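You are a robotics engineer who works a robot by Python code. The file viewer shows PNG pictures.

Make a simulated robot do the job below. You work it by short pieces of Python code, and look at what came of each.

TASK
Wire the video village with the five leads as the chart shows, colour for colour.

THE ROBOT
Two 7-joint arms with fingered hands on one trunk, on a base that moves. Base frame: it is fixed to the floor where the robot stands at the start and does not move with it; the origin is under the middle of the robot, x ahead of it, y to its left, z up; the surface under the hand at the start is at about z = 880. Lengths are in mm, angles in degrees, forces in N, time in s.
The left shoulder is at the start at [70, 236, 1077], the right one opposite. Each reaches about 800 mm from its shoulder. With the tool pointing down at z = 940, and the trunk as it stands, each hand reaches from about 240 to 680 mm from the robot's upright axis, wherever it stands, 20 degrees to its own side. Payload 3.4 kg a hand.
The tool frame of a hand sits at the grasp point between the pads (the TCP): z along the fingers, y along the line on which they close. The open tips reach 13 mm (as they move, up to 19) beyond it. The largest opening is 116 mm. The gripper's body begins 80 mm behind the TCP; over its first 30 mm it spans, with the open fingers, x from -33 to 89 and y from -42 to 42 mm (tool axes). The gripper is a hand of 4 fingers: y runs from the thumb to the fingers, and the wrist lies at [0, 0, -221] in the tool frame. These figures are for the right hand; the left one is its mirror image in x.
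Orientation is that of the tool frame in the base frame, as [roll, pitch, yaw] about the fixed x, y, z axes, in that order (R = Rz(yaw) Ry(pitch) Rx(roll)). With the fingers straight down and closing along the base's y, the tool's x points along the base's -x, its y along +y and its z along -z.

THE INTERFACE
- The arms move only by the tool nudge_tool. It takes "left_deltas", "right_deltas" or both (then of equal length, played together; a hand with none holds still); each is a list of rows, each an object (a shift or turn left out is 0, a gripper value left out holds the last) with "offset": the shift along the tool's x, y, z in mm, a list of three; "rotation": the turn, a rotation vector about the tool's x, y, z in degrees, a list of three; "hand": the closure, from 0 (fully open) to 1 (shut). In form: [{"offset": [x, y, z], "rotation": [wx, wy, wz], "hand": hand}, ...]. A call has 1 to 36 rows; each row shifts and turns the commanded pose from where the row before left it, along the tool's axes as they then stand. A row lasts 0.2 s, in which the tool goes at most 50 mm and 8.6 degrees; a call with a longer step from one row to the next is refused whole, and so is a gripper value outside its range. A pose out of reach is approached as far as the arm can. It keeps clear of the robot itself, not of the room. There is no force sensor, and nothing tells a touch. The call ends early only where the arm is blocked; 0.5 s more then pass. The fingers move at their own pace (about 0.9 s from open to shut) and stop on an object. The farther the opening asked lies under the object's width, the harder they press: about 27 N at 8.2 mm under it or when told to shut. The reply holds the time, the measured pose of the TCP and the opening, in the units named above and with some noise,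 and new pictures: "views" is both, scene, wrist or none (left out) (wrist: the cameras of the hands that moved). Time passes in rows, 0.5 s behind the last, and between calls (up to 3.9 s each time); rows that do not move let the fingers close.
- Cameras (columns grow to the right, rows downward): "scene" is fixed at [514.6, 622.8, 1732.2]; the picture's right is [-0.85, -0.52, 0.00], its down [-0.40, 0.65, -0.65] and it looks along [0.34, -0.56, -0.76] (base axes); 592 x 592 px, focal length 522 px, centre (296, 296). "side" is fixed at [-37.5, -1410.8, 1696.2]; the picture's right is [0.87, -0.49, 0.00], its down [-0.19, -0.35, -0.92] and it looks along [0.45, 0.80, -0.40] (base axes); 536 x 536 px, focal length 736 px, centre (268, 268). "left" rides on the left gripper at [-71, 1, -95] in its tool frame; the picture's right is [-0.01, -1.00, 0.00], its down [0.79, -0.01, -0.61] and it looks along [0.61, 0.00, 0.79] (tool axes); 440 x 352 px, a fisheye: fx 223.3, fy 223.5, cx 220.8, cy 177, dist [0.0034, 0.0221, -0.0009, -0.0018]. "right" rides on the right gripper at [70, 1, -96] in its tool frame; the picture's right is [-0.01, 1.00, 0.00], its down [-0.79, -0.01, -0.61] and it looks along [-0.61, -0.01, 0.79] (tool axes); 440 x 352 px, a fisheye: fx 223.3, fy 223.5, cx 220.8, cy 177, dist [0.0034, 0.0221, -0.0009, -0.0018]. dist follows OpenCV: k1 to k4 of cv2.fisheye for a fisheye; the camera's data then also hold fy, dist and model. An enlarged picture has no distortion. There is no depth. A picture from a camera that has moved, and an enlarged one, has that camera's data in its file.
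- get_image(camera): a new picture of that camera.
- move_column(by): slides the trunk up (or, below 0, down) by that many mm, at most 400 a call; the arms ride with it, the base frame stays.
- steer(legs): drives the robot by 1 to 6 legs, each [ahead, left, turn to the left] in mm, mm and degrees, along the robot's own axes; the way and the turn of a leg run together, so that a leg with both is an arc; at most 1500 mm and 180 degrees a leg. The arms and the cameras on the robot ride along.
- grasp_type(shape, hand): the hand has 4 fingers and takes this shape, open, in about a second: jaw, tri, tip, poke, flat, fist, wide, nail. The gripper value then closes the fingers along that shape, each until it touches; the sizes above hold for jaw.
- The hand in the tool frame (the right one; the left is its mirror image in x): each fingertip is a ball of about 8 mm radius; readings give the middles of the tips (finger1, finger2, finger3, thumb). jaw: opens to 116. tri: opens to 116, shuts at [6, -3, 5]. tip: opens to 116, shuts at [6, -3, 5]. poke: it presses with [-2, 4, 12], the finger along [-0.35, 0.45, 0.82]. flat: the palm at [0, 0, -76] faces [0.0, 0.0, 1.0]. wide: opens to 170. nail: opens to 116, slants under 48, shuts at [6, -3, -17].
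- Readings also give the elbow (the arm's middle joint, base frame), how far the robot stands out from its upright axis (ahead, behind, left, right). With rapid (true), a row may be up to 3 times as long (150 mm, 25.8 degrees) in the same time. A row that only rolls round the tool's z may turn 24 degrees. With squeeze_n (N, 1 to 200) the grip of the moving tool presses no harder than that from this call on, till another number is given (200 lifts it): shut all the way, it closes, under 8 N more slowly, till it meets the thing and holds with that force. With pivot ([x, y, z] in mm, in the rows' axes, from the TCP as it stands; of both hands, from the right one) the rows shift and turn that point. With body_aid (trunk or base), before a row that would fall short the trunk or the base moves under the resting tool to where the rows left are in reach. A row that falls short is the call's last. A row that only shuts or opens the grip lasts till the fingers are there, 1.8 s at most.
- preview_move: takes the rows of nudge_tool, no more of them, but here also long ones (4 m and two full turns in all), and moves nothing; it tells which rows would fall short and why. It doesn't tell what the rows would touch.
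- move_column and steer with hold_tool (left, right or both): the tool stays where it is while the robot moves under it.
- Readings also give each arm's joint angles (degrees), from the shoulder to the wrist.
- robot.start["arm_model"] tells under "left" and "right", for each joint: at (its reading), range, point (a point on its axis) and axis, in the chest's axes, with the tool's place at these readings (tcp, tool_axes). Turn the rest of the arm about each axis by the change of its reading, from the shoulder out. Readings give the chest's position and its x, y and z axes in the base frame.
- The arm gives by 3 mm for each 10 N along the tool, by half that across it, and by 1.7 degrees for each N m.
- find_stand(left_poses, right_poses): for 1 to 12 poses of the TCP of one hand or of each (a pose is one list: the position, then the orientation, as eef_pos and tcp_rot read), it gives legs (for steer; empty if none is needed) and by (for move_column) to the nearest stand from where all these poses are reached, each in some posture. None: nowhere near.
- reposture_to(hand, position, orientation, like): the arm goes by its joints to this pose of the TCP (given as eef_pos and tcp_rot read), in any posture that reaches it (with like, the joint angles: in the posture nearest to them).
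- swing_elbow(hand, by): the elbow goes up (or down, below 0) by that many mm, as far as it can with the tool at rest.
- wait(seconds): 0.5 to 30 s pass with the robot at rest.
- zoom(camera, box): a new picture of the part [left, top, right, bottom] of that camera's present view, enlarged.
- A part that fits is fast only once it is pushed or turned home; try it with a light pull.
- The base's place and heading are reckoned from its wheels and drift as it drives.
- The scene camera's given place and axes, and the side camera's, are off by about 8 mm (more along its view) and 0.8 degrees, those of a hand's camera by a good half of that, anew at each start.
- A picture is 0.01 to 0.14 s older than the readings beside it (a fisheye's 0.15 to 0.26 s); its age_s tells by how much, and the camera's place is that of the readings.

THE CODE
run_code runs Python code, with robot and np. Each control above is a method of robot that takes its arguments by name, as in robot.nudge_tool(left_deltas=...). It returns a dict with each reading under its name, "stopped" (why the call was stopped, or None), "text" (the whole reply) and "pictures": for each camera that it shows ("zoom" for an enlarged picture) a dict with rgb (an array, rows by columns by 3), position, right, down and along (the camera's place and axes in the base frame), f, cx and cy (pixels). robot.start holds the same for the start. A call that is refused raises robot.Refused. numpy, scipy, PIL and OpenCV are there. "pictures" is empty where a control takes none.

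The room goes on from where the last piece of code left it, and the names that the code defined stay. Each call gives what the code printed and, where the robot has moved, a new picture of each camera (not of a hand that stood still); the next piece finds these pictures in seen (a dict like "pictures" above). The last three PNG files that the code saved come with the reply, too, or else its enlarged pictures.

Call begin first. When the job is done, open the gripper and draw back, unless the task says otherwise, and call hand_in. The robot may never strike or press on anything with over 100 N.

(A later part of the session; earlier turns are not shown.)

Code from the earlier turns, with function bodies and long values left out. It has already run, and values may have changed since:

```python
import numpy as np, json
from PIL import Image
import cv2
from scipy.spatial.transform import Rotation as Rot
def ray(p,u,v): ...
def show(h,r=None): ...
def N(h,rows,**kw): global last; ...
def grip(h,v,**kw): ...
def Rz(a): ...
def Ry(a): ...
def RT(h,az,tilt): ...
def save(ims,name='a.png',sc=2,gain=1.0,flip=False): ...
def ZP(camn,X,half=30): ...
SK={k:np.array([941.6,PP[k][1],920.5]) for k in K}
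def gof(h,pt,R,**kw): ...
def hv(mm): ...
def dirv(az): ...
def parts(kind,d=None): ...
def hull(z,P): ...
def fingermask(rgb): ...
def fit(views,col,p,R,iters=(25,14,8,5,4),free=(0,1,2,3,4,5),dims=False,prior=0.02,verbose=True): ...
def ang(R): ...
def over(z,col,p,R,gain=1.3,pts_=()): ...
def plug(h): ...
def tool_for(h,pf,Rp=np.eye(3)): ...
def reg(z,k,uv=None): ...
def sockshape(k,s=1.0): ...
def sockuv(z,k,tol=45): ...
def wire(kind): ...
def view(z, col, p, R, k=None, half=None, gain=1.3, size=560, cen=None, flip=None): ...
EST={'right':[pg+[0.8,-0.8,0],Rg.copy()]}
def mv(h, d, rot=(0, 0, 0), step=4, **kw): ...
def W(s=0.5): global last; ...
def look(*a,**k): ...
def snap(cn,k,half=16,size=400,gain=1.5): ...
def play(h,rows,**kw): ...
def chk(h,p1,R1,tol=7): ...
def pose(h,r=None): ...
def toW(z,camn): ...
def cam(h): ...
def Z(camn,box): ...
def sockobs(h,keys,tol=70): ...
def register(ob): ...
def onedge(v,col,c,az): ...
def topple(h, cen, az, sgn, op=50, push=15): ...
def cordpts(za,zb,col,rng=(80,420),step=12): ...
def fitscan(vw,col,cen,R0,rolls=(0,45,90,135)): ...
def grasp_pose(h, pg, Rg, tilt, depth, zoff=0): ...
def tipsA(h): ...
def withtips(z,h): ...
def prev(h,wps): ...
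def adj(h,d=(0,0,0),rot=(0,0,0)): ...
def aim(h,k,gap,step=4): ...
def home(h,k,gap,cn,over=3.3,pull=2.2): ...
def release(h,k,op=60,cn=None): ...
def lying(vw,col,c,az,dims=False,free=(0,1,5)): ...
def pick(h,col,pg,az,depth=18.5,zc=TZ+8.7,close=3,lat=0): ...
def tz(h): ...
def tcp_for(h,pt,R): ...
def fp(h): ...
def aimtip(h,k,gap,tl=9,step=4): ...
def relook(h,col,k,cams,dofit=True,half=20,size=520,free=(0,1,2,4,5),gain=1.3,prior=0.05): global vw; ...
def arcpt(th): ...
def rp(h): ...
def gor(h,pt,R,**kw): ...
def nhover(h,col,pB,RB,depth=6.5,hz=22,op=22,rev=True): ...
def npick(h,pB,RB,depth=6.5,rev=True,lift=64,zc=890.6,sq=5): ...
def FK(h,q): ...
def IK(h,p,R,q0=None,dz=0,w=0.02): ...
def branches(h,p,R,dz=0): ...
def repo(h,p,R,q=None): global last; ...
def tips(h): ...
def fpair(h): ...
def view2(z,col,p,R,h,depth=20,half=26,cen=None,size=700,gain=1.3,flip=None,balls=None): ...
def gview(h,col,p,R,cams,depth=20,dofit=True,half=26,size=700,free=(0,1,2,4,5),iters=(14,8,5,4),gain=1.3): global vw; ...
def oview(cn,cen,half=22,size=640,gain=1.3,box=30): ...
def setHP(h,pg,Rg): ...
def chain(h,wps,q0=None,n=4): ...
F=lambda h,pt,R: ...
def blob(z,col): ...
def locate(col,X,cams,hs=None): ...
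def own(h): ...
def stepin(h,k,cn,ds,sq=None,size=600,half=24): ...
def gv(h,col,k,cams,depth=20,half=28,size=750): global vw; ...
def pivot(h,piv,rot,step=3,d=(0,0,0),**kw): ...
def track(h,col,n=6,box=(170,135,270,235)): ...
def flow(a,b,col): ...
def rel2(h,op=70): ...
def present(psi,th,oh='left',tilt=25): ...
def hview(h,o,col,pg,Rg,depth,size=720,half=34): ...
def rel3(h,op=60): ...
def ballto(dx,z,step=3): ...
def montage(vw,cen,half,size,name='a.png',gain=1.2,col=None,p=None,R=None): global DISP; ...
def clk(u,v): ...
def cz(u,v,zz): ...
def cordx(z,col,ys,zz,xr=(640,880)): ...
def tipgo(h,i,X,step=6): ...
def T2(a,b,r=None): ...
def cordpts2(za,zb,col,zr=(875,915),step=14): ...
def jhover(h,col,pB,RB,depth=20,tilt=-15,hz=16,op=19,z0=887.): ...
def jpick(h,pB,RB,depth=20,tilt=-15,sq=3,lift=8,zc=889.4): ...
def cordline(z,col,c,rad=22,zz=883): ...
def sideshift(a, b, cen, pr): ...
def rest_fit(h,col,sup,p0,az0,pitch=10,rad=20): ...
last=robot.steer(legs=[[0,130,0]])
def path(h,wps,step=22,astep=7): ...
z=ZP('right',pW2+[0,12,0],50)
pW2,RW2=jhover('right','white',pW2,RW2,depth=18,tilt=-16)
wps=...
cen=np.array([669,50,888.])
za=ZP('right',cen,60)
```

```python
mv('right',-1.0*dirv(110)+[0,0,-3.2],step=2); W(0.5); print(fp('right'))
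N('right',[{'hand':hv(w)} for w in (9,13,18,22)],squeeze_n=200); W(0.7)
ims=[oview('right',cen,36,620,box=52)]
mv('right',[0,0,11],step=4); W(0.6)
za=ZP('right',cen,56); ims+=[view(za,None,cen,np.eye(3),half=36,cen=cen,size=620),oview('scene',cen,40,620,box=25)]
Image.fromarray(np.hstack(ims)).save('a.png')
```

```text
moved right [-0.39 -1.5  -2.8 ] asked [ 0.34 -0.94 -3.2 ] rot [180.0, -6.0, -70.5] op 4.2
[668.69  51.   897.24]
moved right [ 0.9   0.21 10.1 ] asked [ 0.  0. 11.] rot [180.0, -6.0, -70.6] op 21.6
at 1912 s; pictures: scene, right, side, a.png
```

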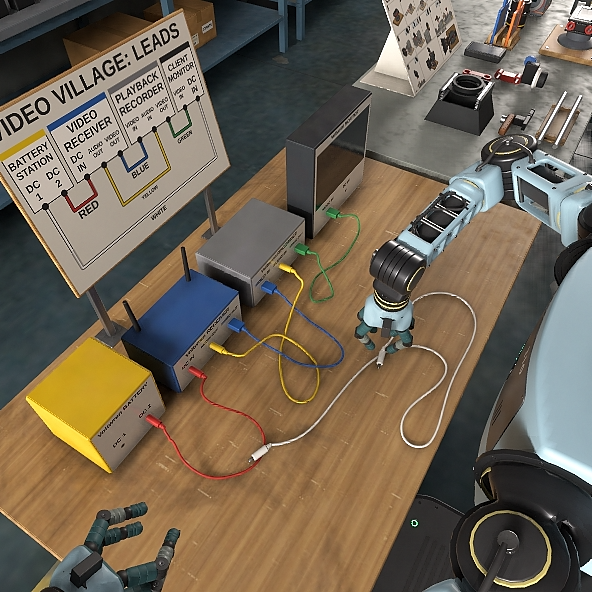

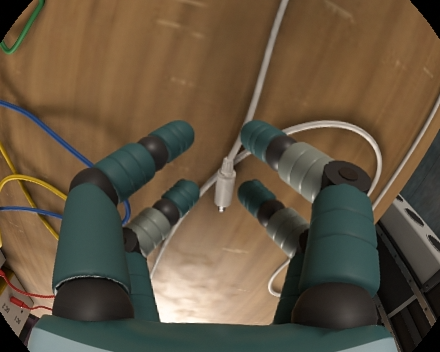

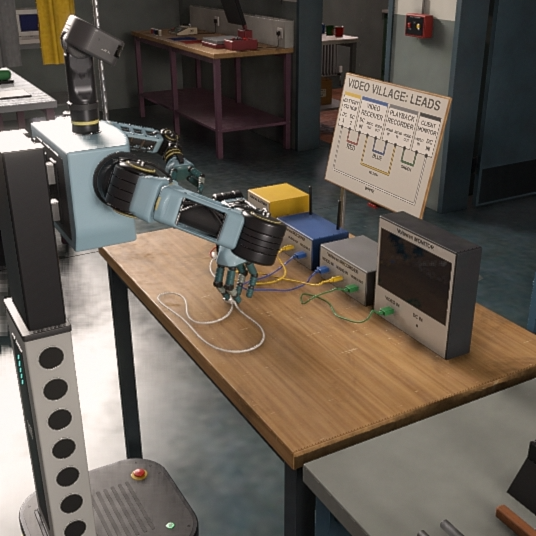

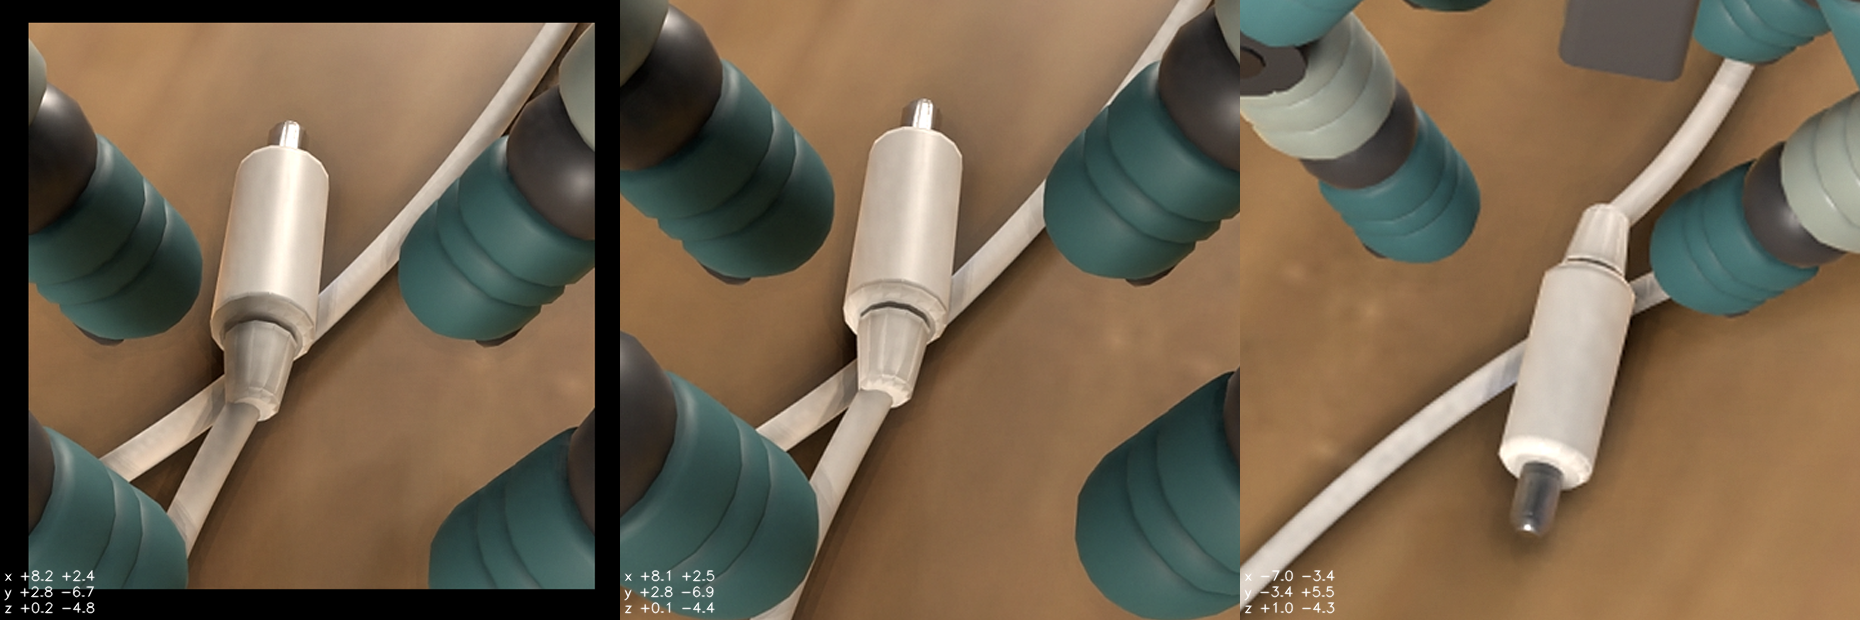

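```python
montage([za],cen,36,620,name='t.png')
A=cz(370,262,883); B=cz(205,395,883); d=(A-B)[:2]/np.linalg.norm((A-B)[:2])
f=cz(297,150,887); p,R=fit([za],'white',f,Rz(104)@Ry(10),iters=(14,8,5,4),free=(0,1,5)); az=ang(R)[0]
s_=np.linalg.solve(np.c_[-dirv(az)[:2],-d],A[:2]-p[:2]); print('support depth',s_[0],'angle',np.degrees(np.arccos(abs(d@dirv(az)[:2]))))
grip('right',hv(25))
pt=p-21.5*R[:,0]-0.8*dirv(az+90)
gof('right',np.r_[pt[:2],901],RT('right',az,-2),step=4,astep=3); W(0.6); print(fp('right'),pt,rp('right'))
c=p-21.5*R[:,0]; za=ZP('right',c,56); zs=ZP('scene',c,25)
Image.fromarray(np.hstack([view2(za,'white',p,R,'right',21.5,36,size=700),view(zs,None,c,np.eye(3),half=40,cen=c,size=700)])).save('a.png')
```

```text
white front [659.87  71.27 887.21] az 104.5 pitch(up) -10.0 roll 0.1 n [84] rms 0.18 
support depth 23.620385432827344 angle 41.809272630154304
[665.88  50.41 901.37] [665.95  50.97 890.94] [675.62  13.71 902.83]
at 1914 s; pictures: scene, right, side, t.png, a.png
```

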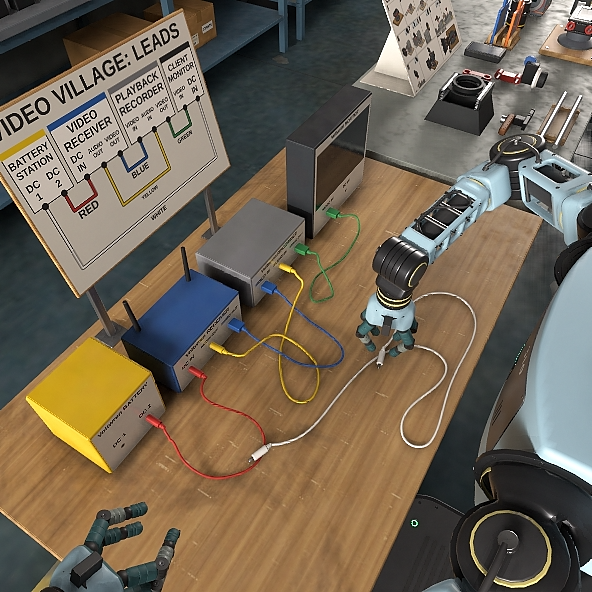

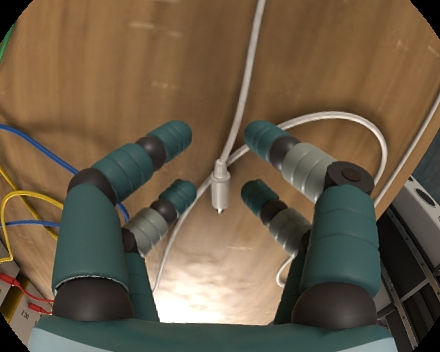

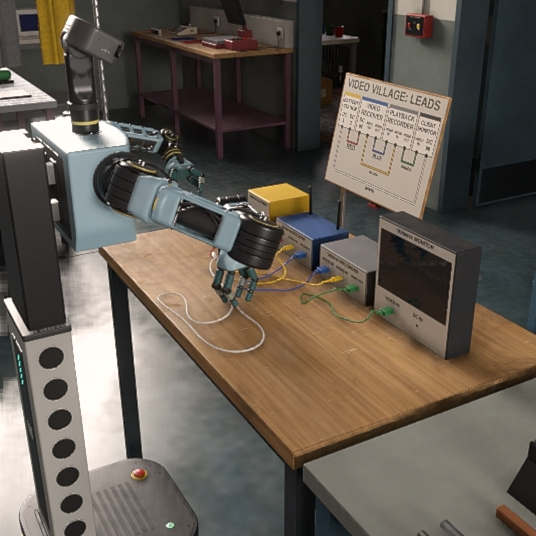

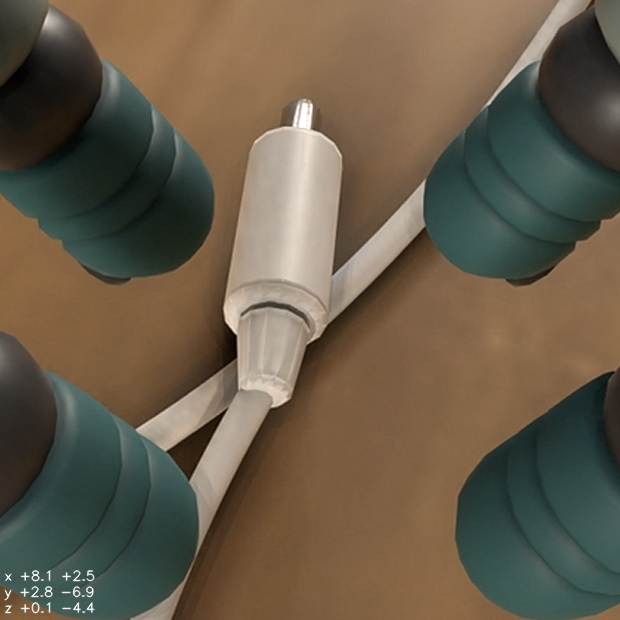

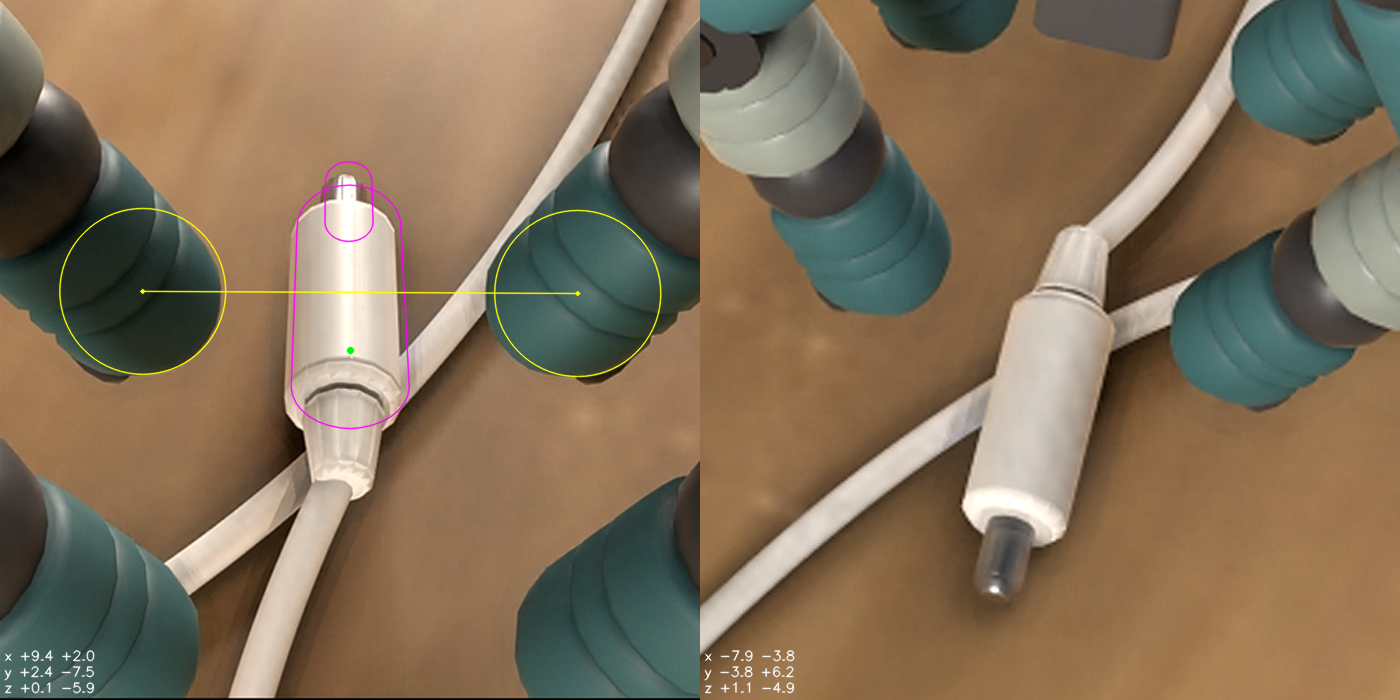

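```python
a=dirv(104.5); l=dirv(194.5)
mv('right',1.0*l-0.7*a+[0,0,889.7-fp('right')[2]],step=3); W(0.6); print(fp('right'),rp('right'))
za=ZP('right',c,52); zs=ZP('scene',c,25)
Image.fromarray(np.hstack([view2(za,'white',p,R,'right',21.5,32,size=700),view(zs,None,c,np.eye(3),half=36,cen=c,size=700)])).save('a.png')
```

```text
moved right [ -0.1   0.1 -12. ] asked [ -0.79  -0.93 -11.67] rot [179.8, -2.2, -75.4] op 24.7
[665.75  50.5  889.27] [675.55  13.81 890.73]
at 1916 s; pictures: scene, right, side, a.png
```

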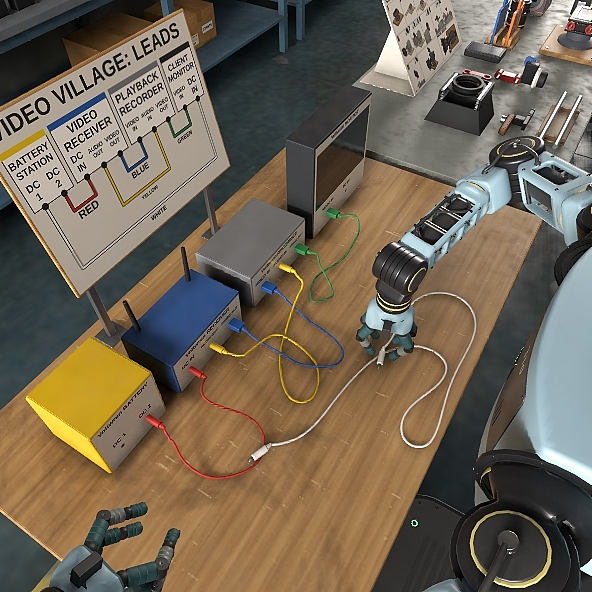

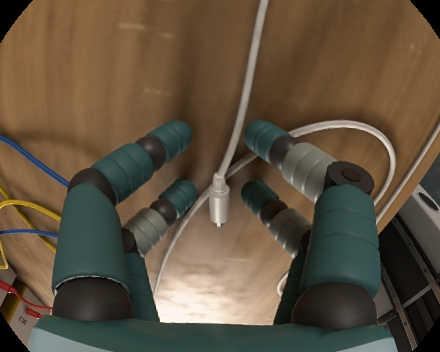

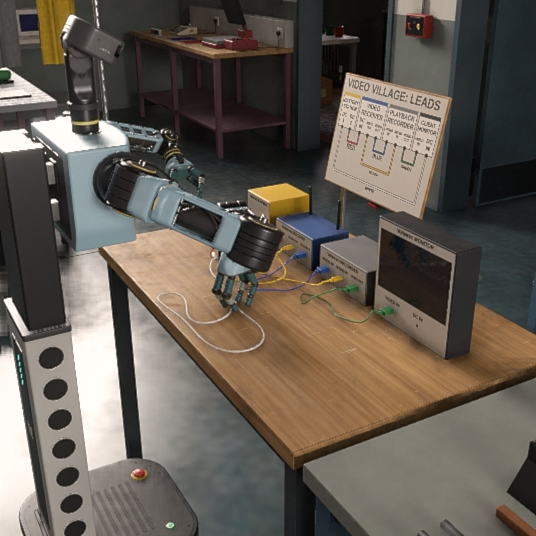

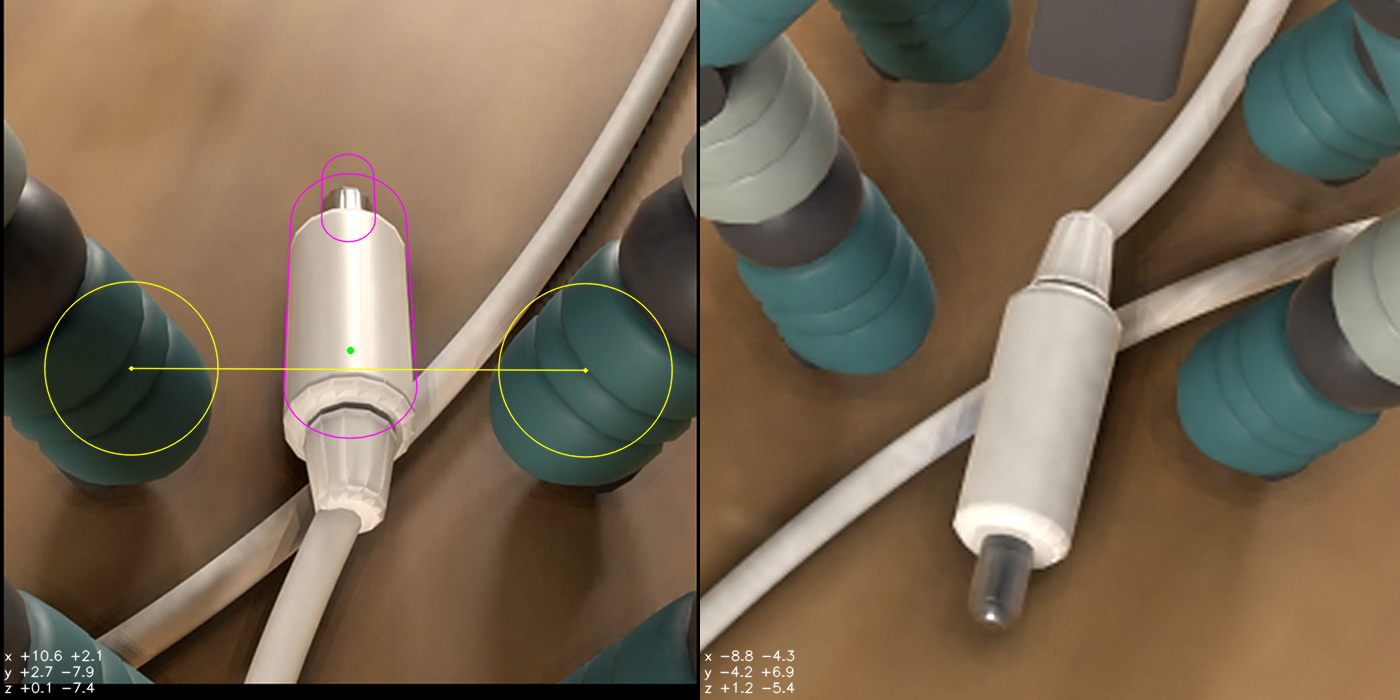

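```python
def wflow(a,b):
    g=lambda z: cv2.GaussianBlur(z['rgb'][...,2].astype(np.float32),(0,0),1.5)
    m=np.zeros(a['rgb'].shape[:2],np.uint8); m[200:380,170:270]=1
    return cv2.findTransformECC(g(a),g(b),np.eye(2,3,dtype=np.float32),cv2.MOTION_TRANSLATION,(3,100,1e-5),m,1)[1][:,2]
def closetest(h,c):
    N(h,[{'hand':hv(20)},{'hand':hv(16)}]); W(0.5)
    grip(h,1,squeeze_n=4); W(0.5); print(last[h+'_fingertips'],fp(h))
    ims=[oview(h,c,32,600,box=50)]
    mv(h,[0,0,12],step=3); W(0.6); print(last[h+'_fingertips'],fp(h))
    o0=own(h); N(h,[{}],squeeze_n=20); W(0.5); o1=own(h); ims.append(oview(h,c+[0,0,12],32,600,box=50)); W(2.5); o2=own(h); print(last[h+'_fingertips']); ims.append(oview(h,c+[0,0,12],32,600,box=50)); N(h,[{}],squeeze_n=7); W(0.5); o3=own(h)
    for o in (o1,o2,o3):
        try: print(wflow(o0,o))
        except Exception as e: print('ecc fail')
    Image.fromarray(np.hstack(ims)).save('a.png')
mv('right',1.0*a+0.3*l,step=2)
closetest('right',c)
```

```text
moved right [-1.3   0.49  1.3 ] asked [-0.54  0.89  0.  ] rot [179.8, -2.2, -75.5] op 24.7
[[18.8, 8.3, 6.8], [-18.9, 12.4, 5.2], [-19.6, -12.0, 3.8], [19.0, -4.0, 5.2]] [664.89  49.19 890.64]
moved right [-1.31  1.49 11.7 ] asked [ 0.  0. 12.] rot [179.8, -2.0, -75.3] op 0.1
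[[19.2, 7.2, 6.4], [-18.9, 12.4, 5.2], [-19.6, -12.0, 3.8], [19.0, -4.0, 5.2]] [663.61  50.7  902.44]
[[19.1, 6.8, 6.5], [-19.3, 9.7, 2.8], [-18.8, -10.9, 3.9], [20.0, -3.2, 3.9]]
[-0.01  2.53]
[-0.01  2.52]
[0.12 1.03]
at 1928 s; pictures: scene, right, side, a.png
```

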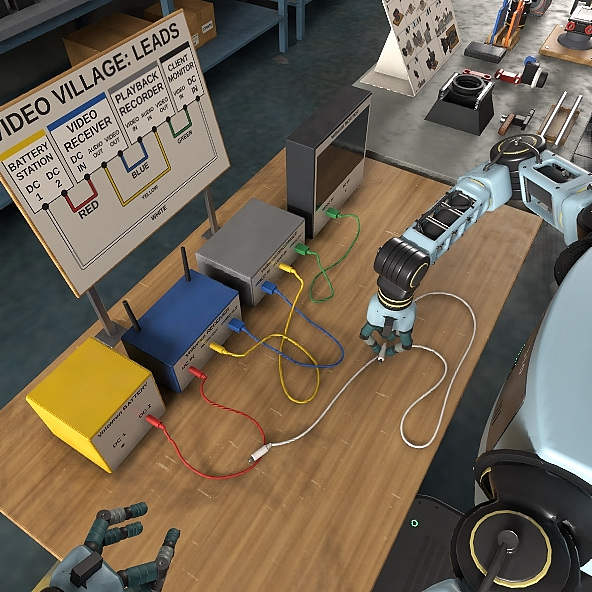

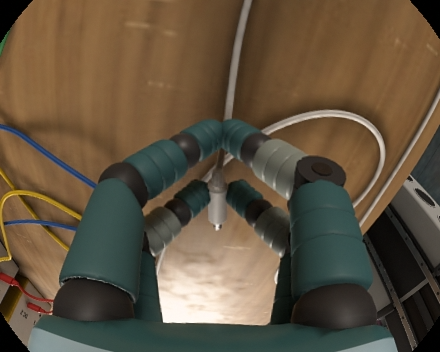

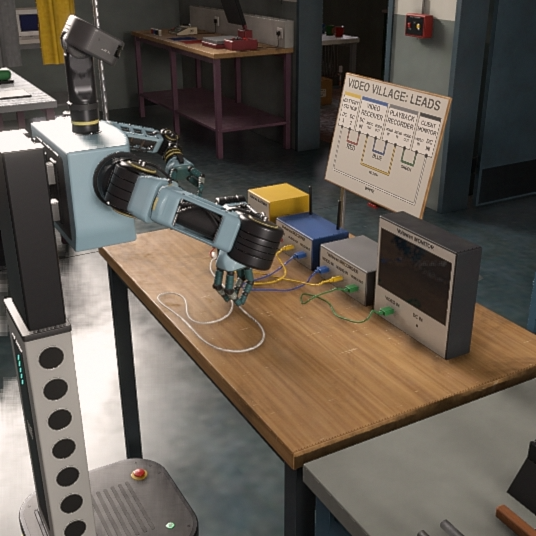

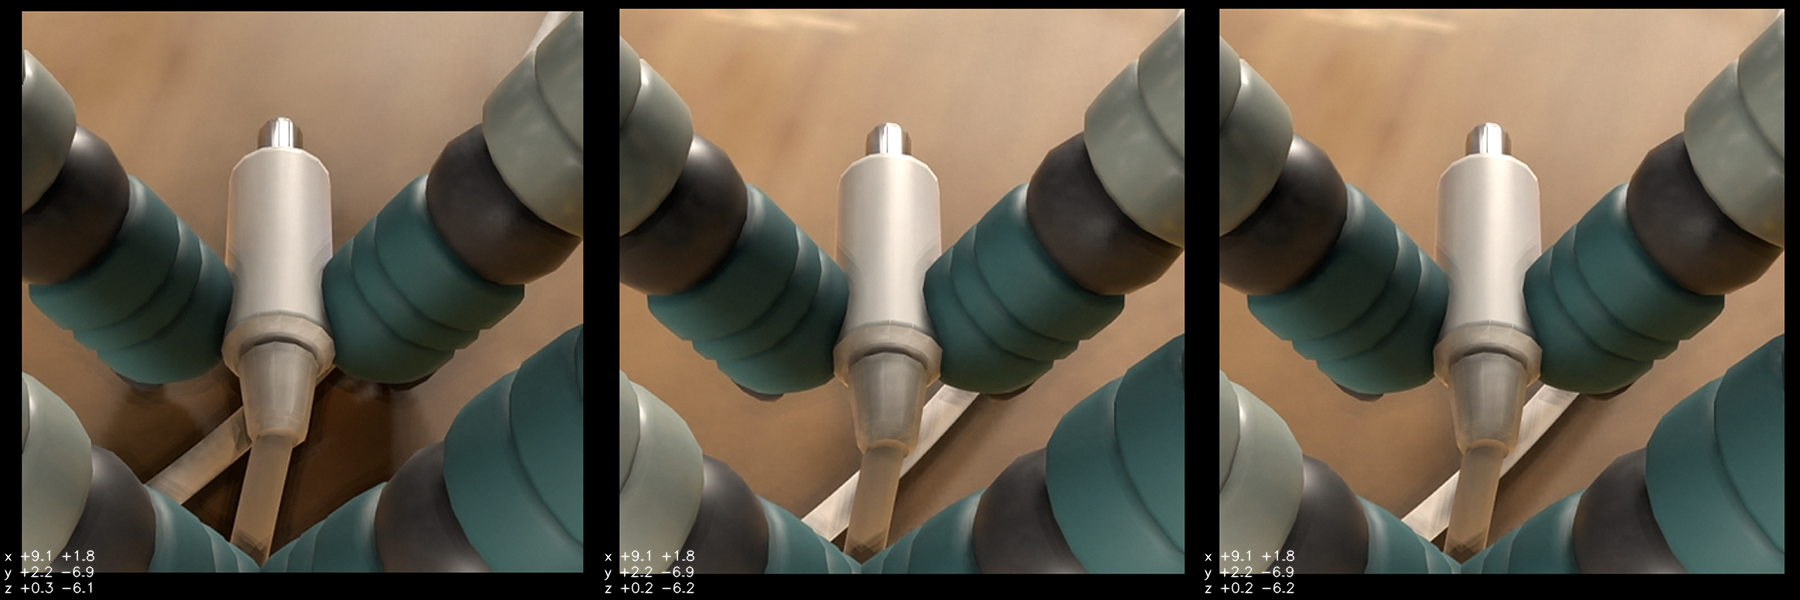

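```python
N('right',[{}],squeeze_n=9)
Rp=Rz(103.5)@Ry(9.5); EST['right']=[fp('right')+22*Rp[:,0]+[0,0,-0.6],Rp]; setHP('right',*EST['right'])
wps=[F('right',[700,20,925],RT('right',88,0)),F('right',[750,-80,930],RT('right',55,2)),F('right',[785,-200,932],RT('right',20,5)),tool_for('right',SK['monDC']+[-95,15,14])]
q=chain('right',wps+[tool_for('right',SK['monDC'])])
path('right',wps,step=18); W(0.5); print(last['right_fingertips']); show('right')
```

```text
[-40.82  -0.6    7.97] [-1.57  7.5  -0.15]
[699.   1. 930.] [  70.   60.  -87.  127.   73.  -84. -110.] err 0.0 margin 14 elb [ 560. -267. 1191.]
[739. -96. 934.] [ 70.  74. -85. 119.  79. -78. -99.] err 0.0 margin 18 elb [ 509. -299. 1211.]
[ 767. -207.  935.] [ 69.  83. -83. 107.  83. -72. -85.] err 0.0 margin 28 elb [ 469. -312. 1226.]
[ 805. -299.  937.] [ 69.  81. -82.  87.  86. -70. -84.] err 0.0 margin 42 elb [ 479. -310. 1223.]
[ 900. -314.  923.] [ 73.  57. -81.  51.  87. -73. -98.] err 0.0 margin 42 elb [ 577. -256. 1197.]
[[19.1, 6.8, 6.5], [-18.3, 11.5, 4.1], [-18.8, -10.9, 3.9], [18.3, -3.7, 4.9]]
right [800.5, -300.7, 935.6] [-179.9, 7.8, -179.1] op 0.1 J [61.5, 81.7, -73.1, 88.8, 85.2, -70.7, -83.3] elb [469.7, -309.2, 1221.3] stop None
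at 1934 s; pictures: scene, right, side
```

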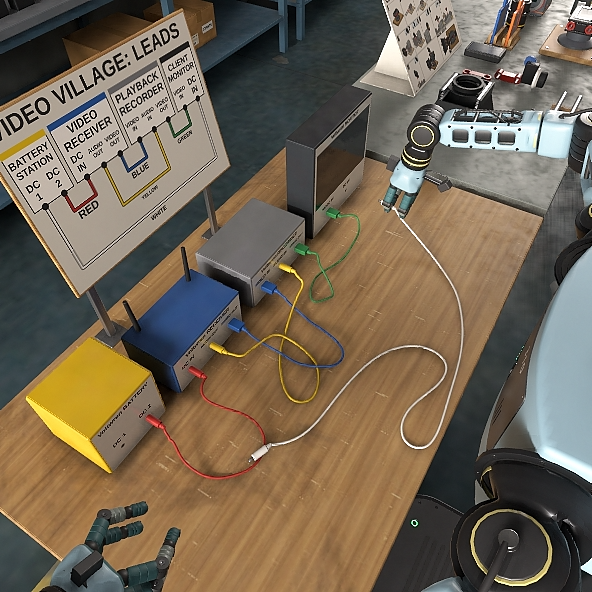

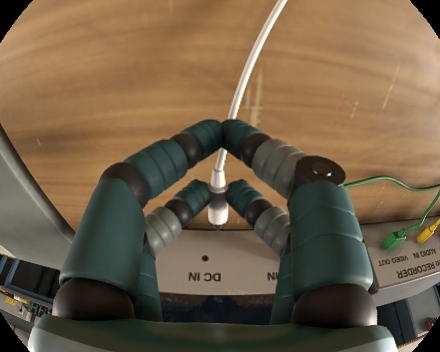

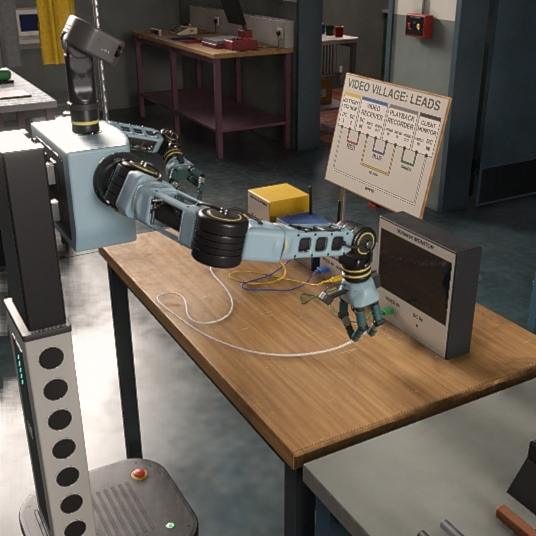

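```python
wl=[(np.array([790,400,1050.]),RT('left',-90,62)),(np.array([810,150,1045.]),RT('left',-86,66)),(np.array([845,-70,1012.]),RT('left',-80,70))]
q=chain('left',wl); path('left',wl,step=35); W(0.6); show('left')
EST['right']=list(plug('right')); aim('right','monDC',45,step=8); W(0.6)
c=cam('left'); print(c['position'])
z=Z('left',[150,40,330,300]); save([z],'b.png',2,flip=True,gain=1.4)
look('right','white','monDC',['left','right'],half=42,size=700)
```

```text
[ 790.  400. 1050.] [ 70.  72. -82.  95. -33.  66.   1.] err 0.0 margin 34 elb [ 502.  679. 1210.]
[ 810.  150. 1045.] [ 75.  42. -90. 100. -47.  31.  26.] err 0.0 margin 42 elb [ 613.  591. 1185.]
[ 845.  -70. 1012.] [ 71.  -2. -92.  62. -51.  17.  31.] err 0.0 margin 21 elb [ 658.  392. 1152.]
left [842.9, -69.8, 1010.2] [-179.9, -69.8, -80.4] op 39.8 J [70.3, -0.8, -92.8, 63.6, -52.5, 16.5, 31.8] elb [660.3, 400.6, 1151.1] stop None
moved right [ 51.08 -12.39 -11.5 ] asked [ 51.12 -12.96 -12.33] rot [179.9, 7.6, -179.3] op 0.1
[823.82  37.54 987.32]
left [-2.24 -0.65 -0.59]
right [-0.09  0.7  -0.2 ]
est [-45.   0.   0.] [ 0. -0.  0.]
at 1944 s; pictures: scene, right, left, side, b.png, a.png
```

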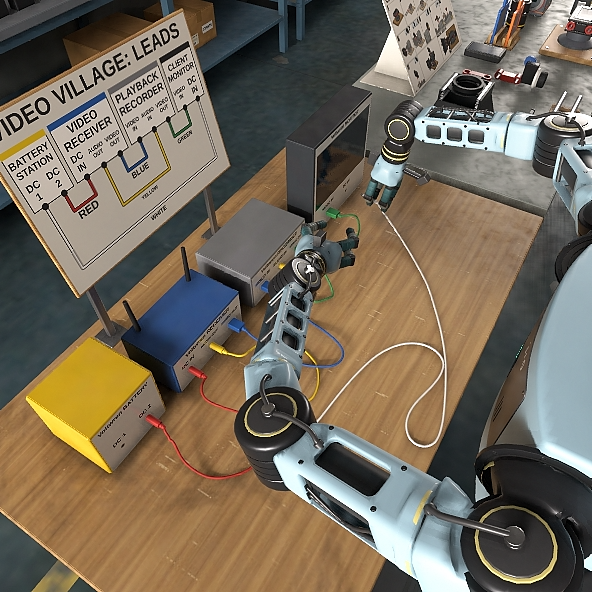

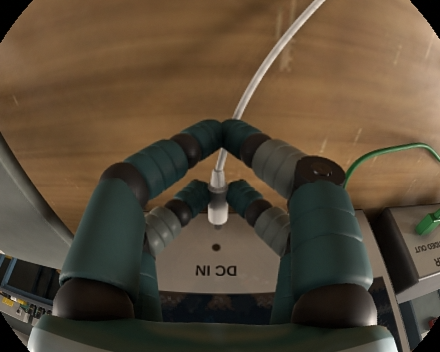

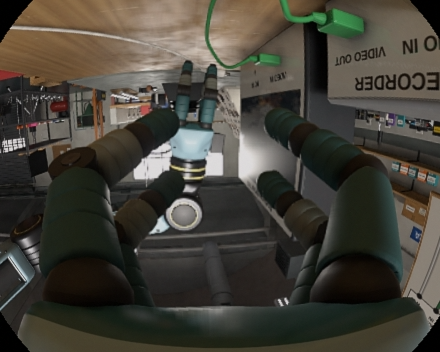

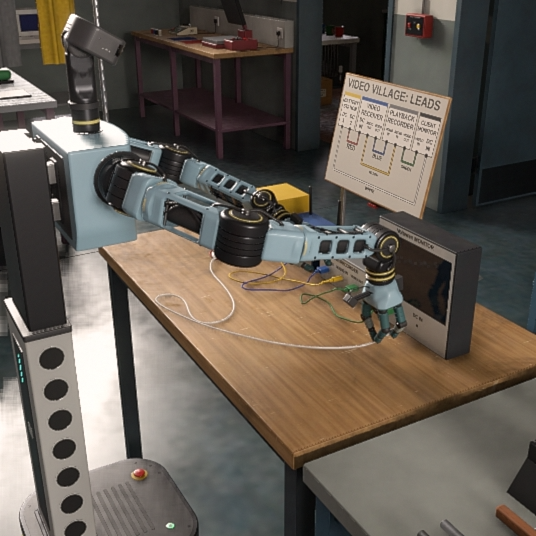

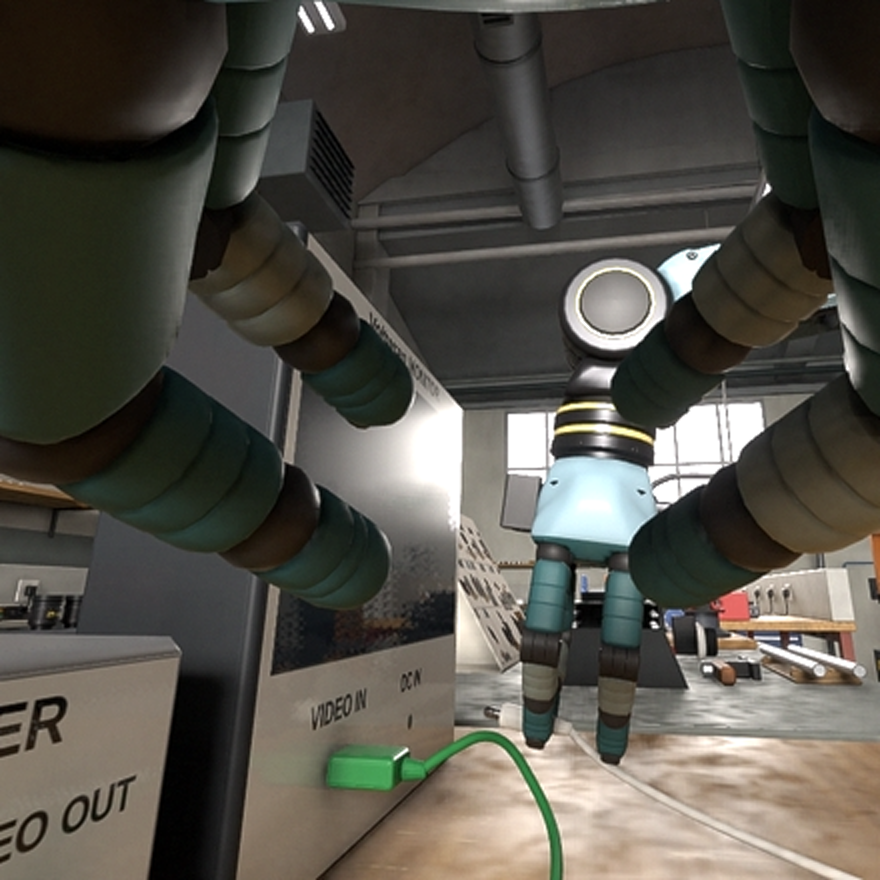

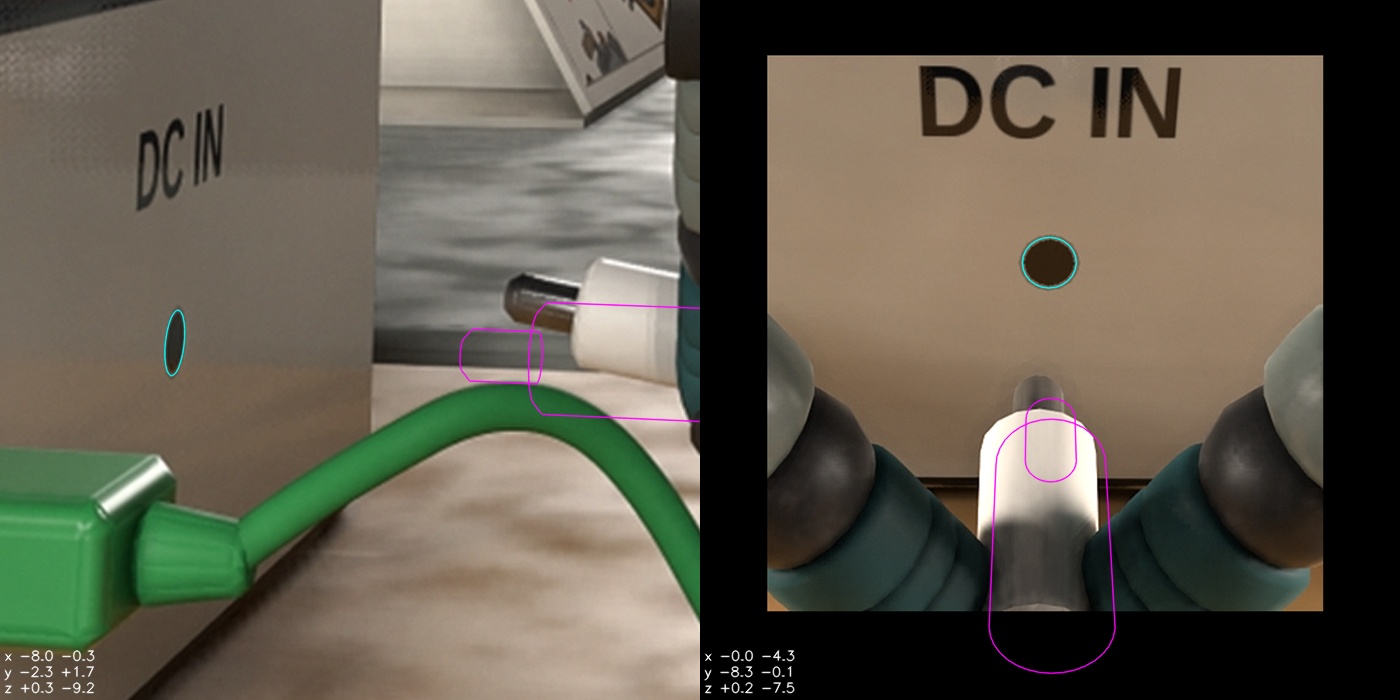

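```python
def ony(z,u,v,y):
    o,d=ray(z,u,v); return o+d*(y-o[1])/d[1]
p,R=pose('right'); H=z['rgb'].shape[0]; Wd=z['rgb'].shape[1]; print(z['rgb'].shape,p)
for nm,(u,v),dy in [('box top',(507,476),0),('box bot',(502,524),0),('palm',(532,540),42),('drum',(560,305),45),('drum far',(566,355),-30),('cuff',(554,440),0),('knuckle',(522,650),40),('tip',(484,711),0)]:
    X=ony(z,Wd-u/2,H-v/2,p[1]+dy); print(nm,np.round(X),'tool',np.round(R.T@(X-p)))
```

```text
(440, 440, 3) [ 854.94 -313.85  923.9 ]
box top [ 891. -314. 1055.] tool [ -53.   -0. -125.]
box bot [ 894. -314. 1027.] tool [-52.  -1. -97.]
palm [ 870. -272. 1014.] tool [-28.  42. -87.]
drum [ 854. -269. 1141.] tool [ -28.   45. -215.]
drum far [ 857. -344. 1141.] tool [ -31.  -30. -215.]
cuff [ 863. -314. 1075.] tool [ -28.    0. -149.]
knuckle [ 876. -274.  962.] tool [-26.  40. -35.]
tip [ 903. -314.  928.] tool [-48.  -1.   2.]
at 1944 s; pictures: none, as the robot has not moved
```

```python
adj('right',(-6,1.4,5.1),(0,-6.3,0))
def aimtip(h,k,gap,Rp,L=9,step=4):
    # put the barrel tip 'gap' in front of the socket with plug attitude Rp
    front=SK[k]-[gap,0,0]-L*Rp[:,0]
    mv(h,front-EST[h][0],Rot.from_matrix(Rp@EST[h][1].T).as_rotvec(degrees=True),step=step)
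aimtip('right','monDC',12,Ry(-12.7))
look('right','white','monDC',['left','right'],half=26,size=800); show('right')
```

```text
moved right [30.11 -1.52 -8.9 ] asked [ 30.63  -1.4  -11.04] rot [-179.9, 13.5, -178.8] op 0.1
left [-2.21 -0.65 -0.55]
right [0.05 1.88 0.1 ]
est [-20.78   0.    -1.98] [ 0.  12.7  0. ]
right [881.6, -314.8, 914.6] [-179.9, 13.5, -178.8] op 0.1 J [65.2, 66.9, -75.8, 67.0, 84.8, -64.6, -91.5] elb [529.8, -280.7, 1195.0] stop None
at 1947 s; pictures: scene, right, side, a.png
```

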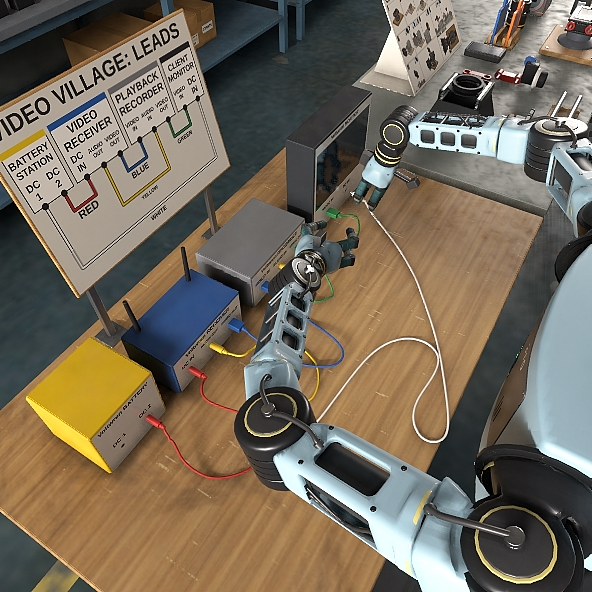

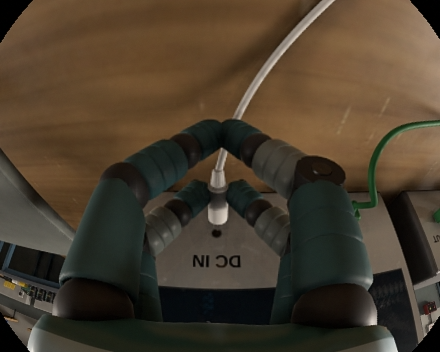

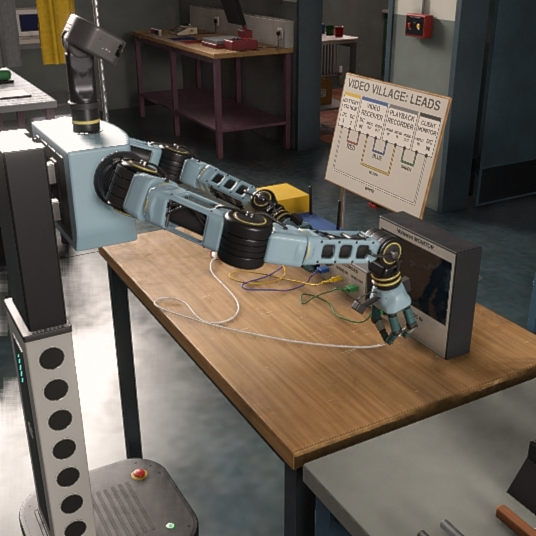

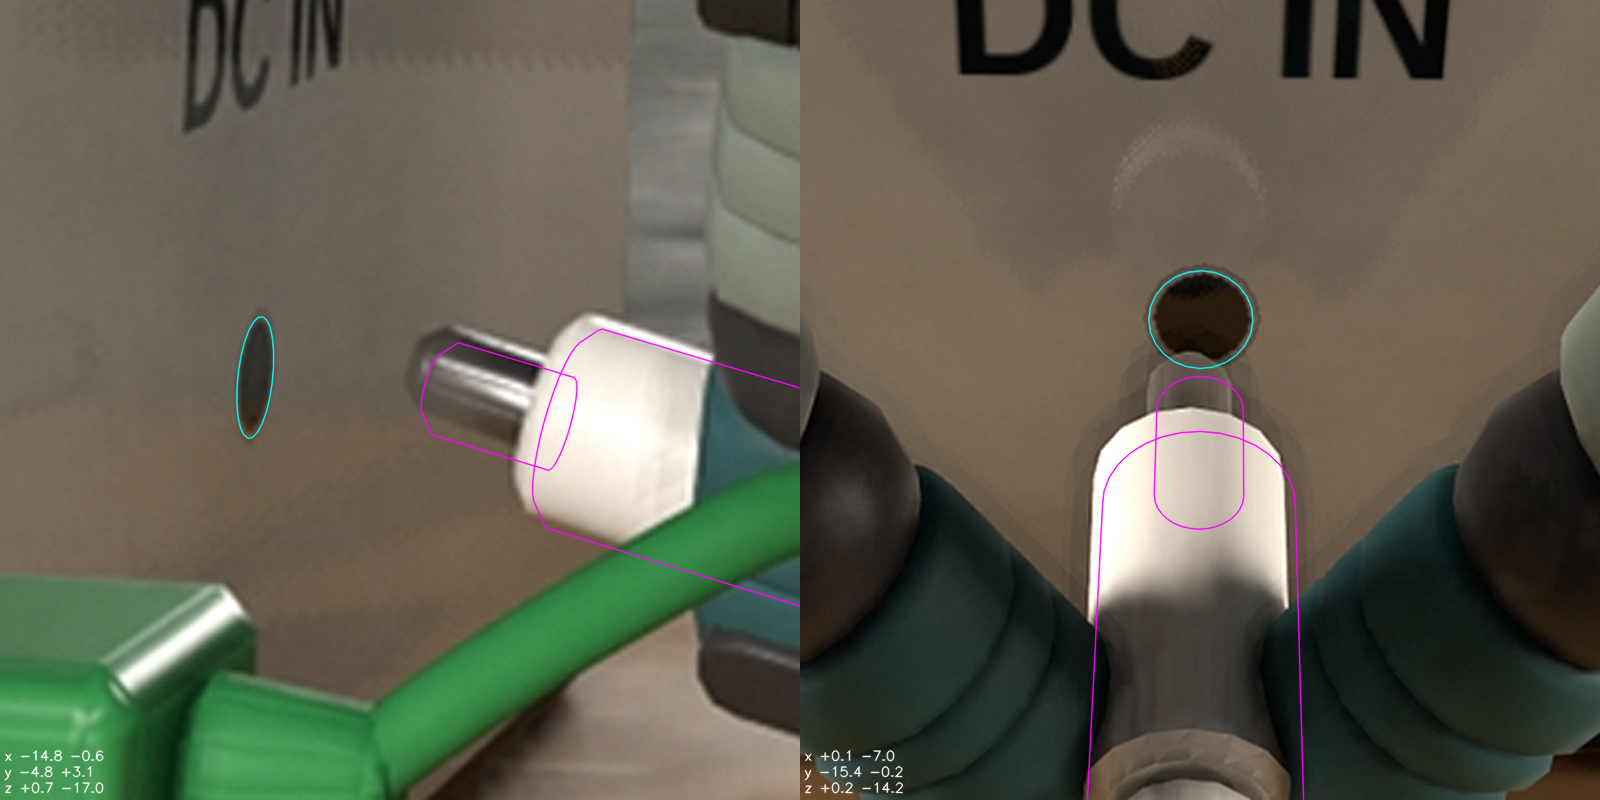

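```python
adj('right',(0.9,0.65,1.0),(0,-1,0))
aimtip('right','monDC',1.0,Ry(-13.7),step=3)
look('right','white','monDC',['left','right'],half=20,size=800,fresh=False)
```

```text
moved right [10.1   0.36 -3.5 ] asked [10.14 -0.65 -1.15] rot [-179.9, 13.5, -178.8] op 0.1
left None
no socket
right None
est [-9.74  0.   -2.13] [ 0.  13.7  0. ]
at 1949 s; pictures: scene, right, side, a.png
```

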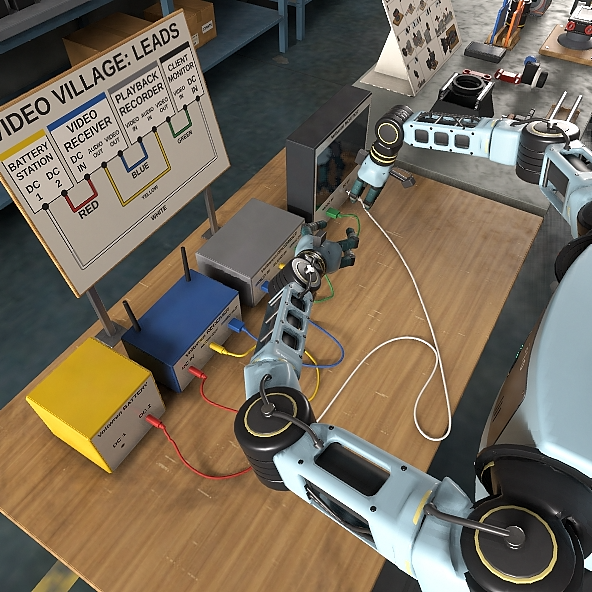

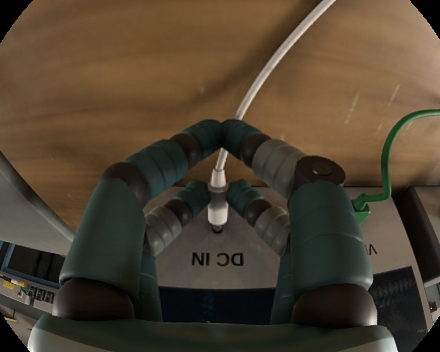

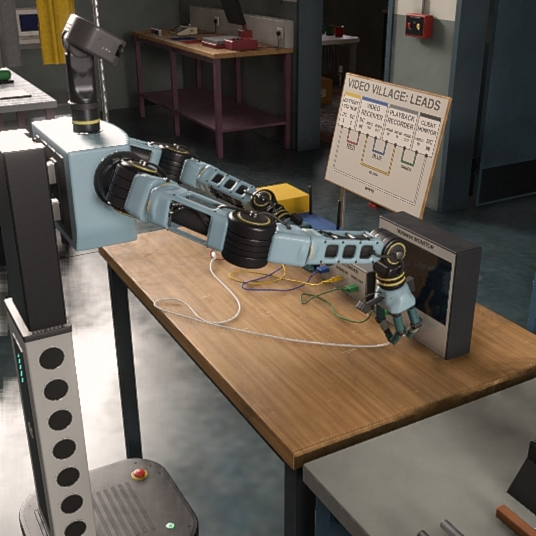

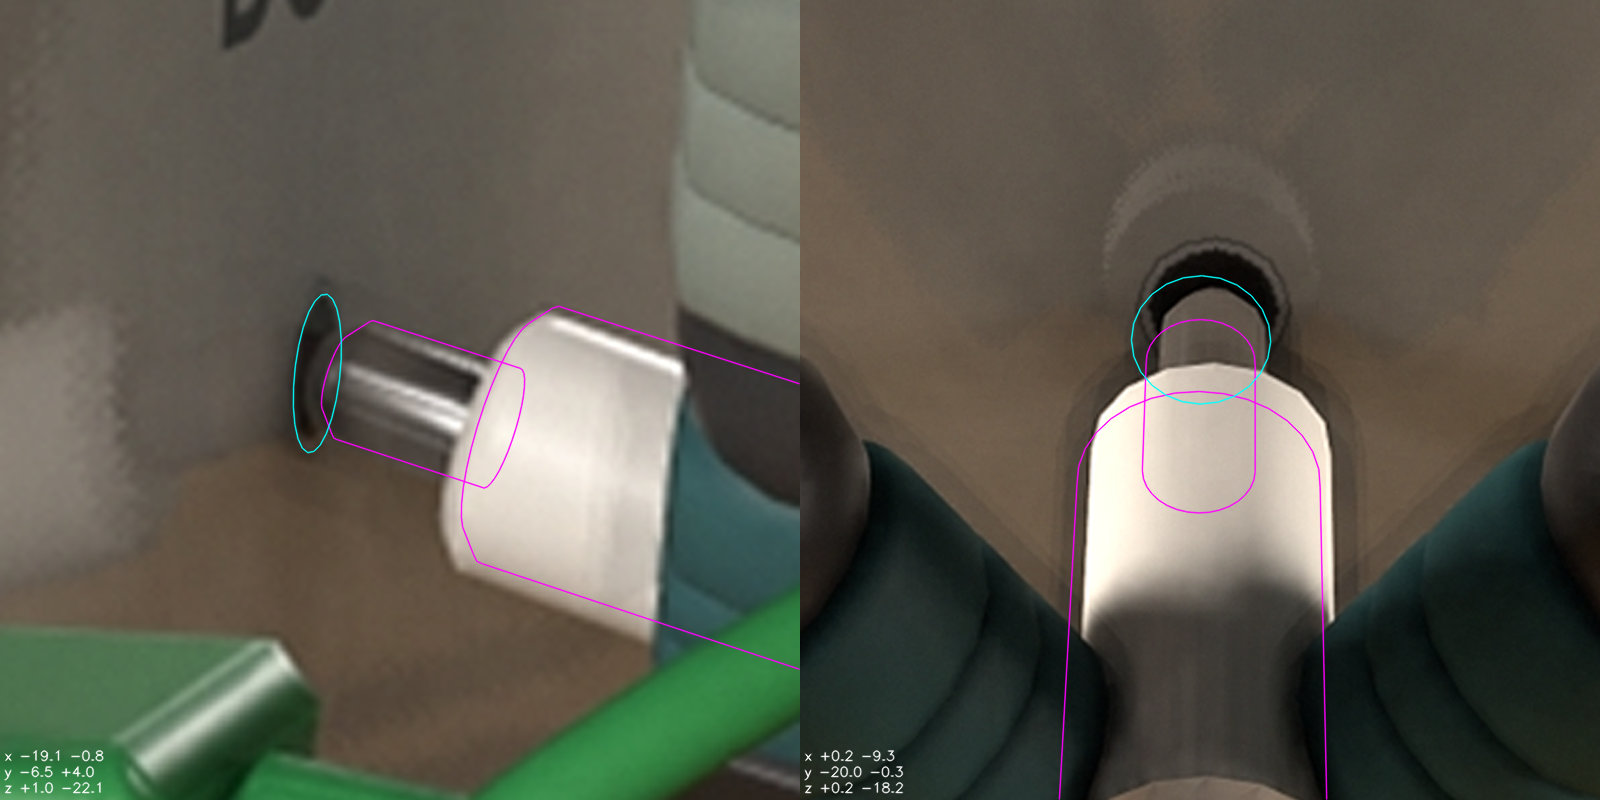

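```python
stepin('right','monDC','left',[[3.0,0,0.9],[0.2,0,2.2],[0,0,2.2]],sq=[7,6,6],half=26); print(pose('right')[0])
```

```text
moved right [ 0.5 -0.6  2.3] asked [3.  0.  0.9] rot [-179.9, 13.5, -178.8] op 0.1
moved right [ 3.4  -0.28  0.  ] asked [0.2 0.  2.2] rot [-179.9, 13.4, -178.8] op 0.1
moved right [-1.    0.09  2.9 ] asked [0.  0.  2.2] rot [-179.9, 13.4, -178.8] op 0.1
1954.0 [[19.1, 6.8, 6.5], [-18.7, 11.4, 5.2], [-18.8, -10.9, 3.9], [18.3, -3.7, 4.9]]
[ 898.65 -315.48  916.5 ]
at 1954 s; pictures: scene, right, side, a.png
```

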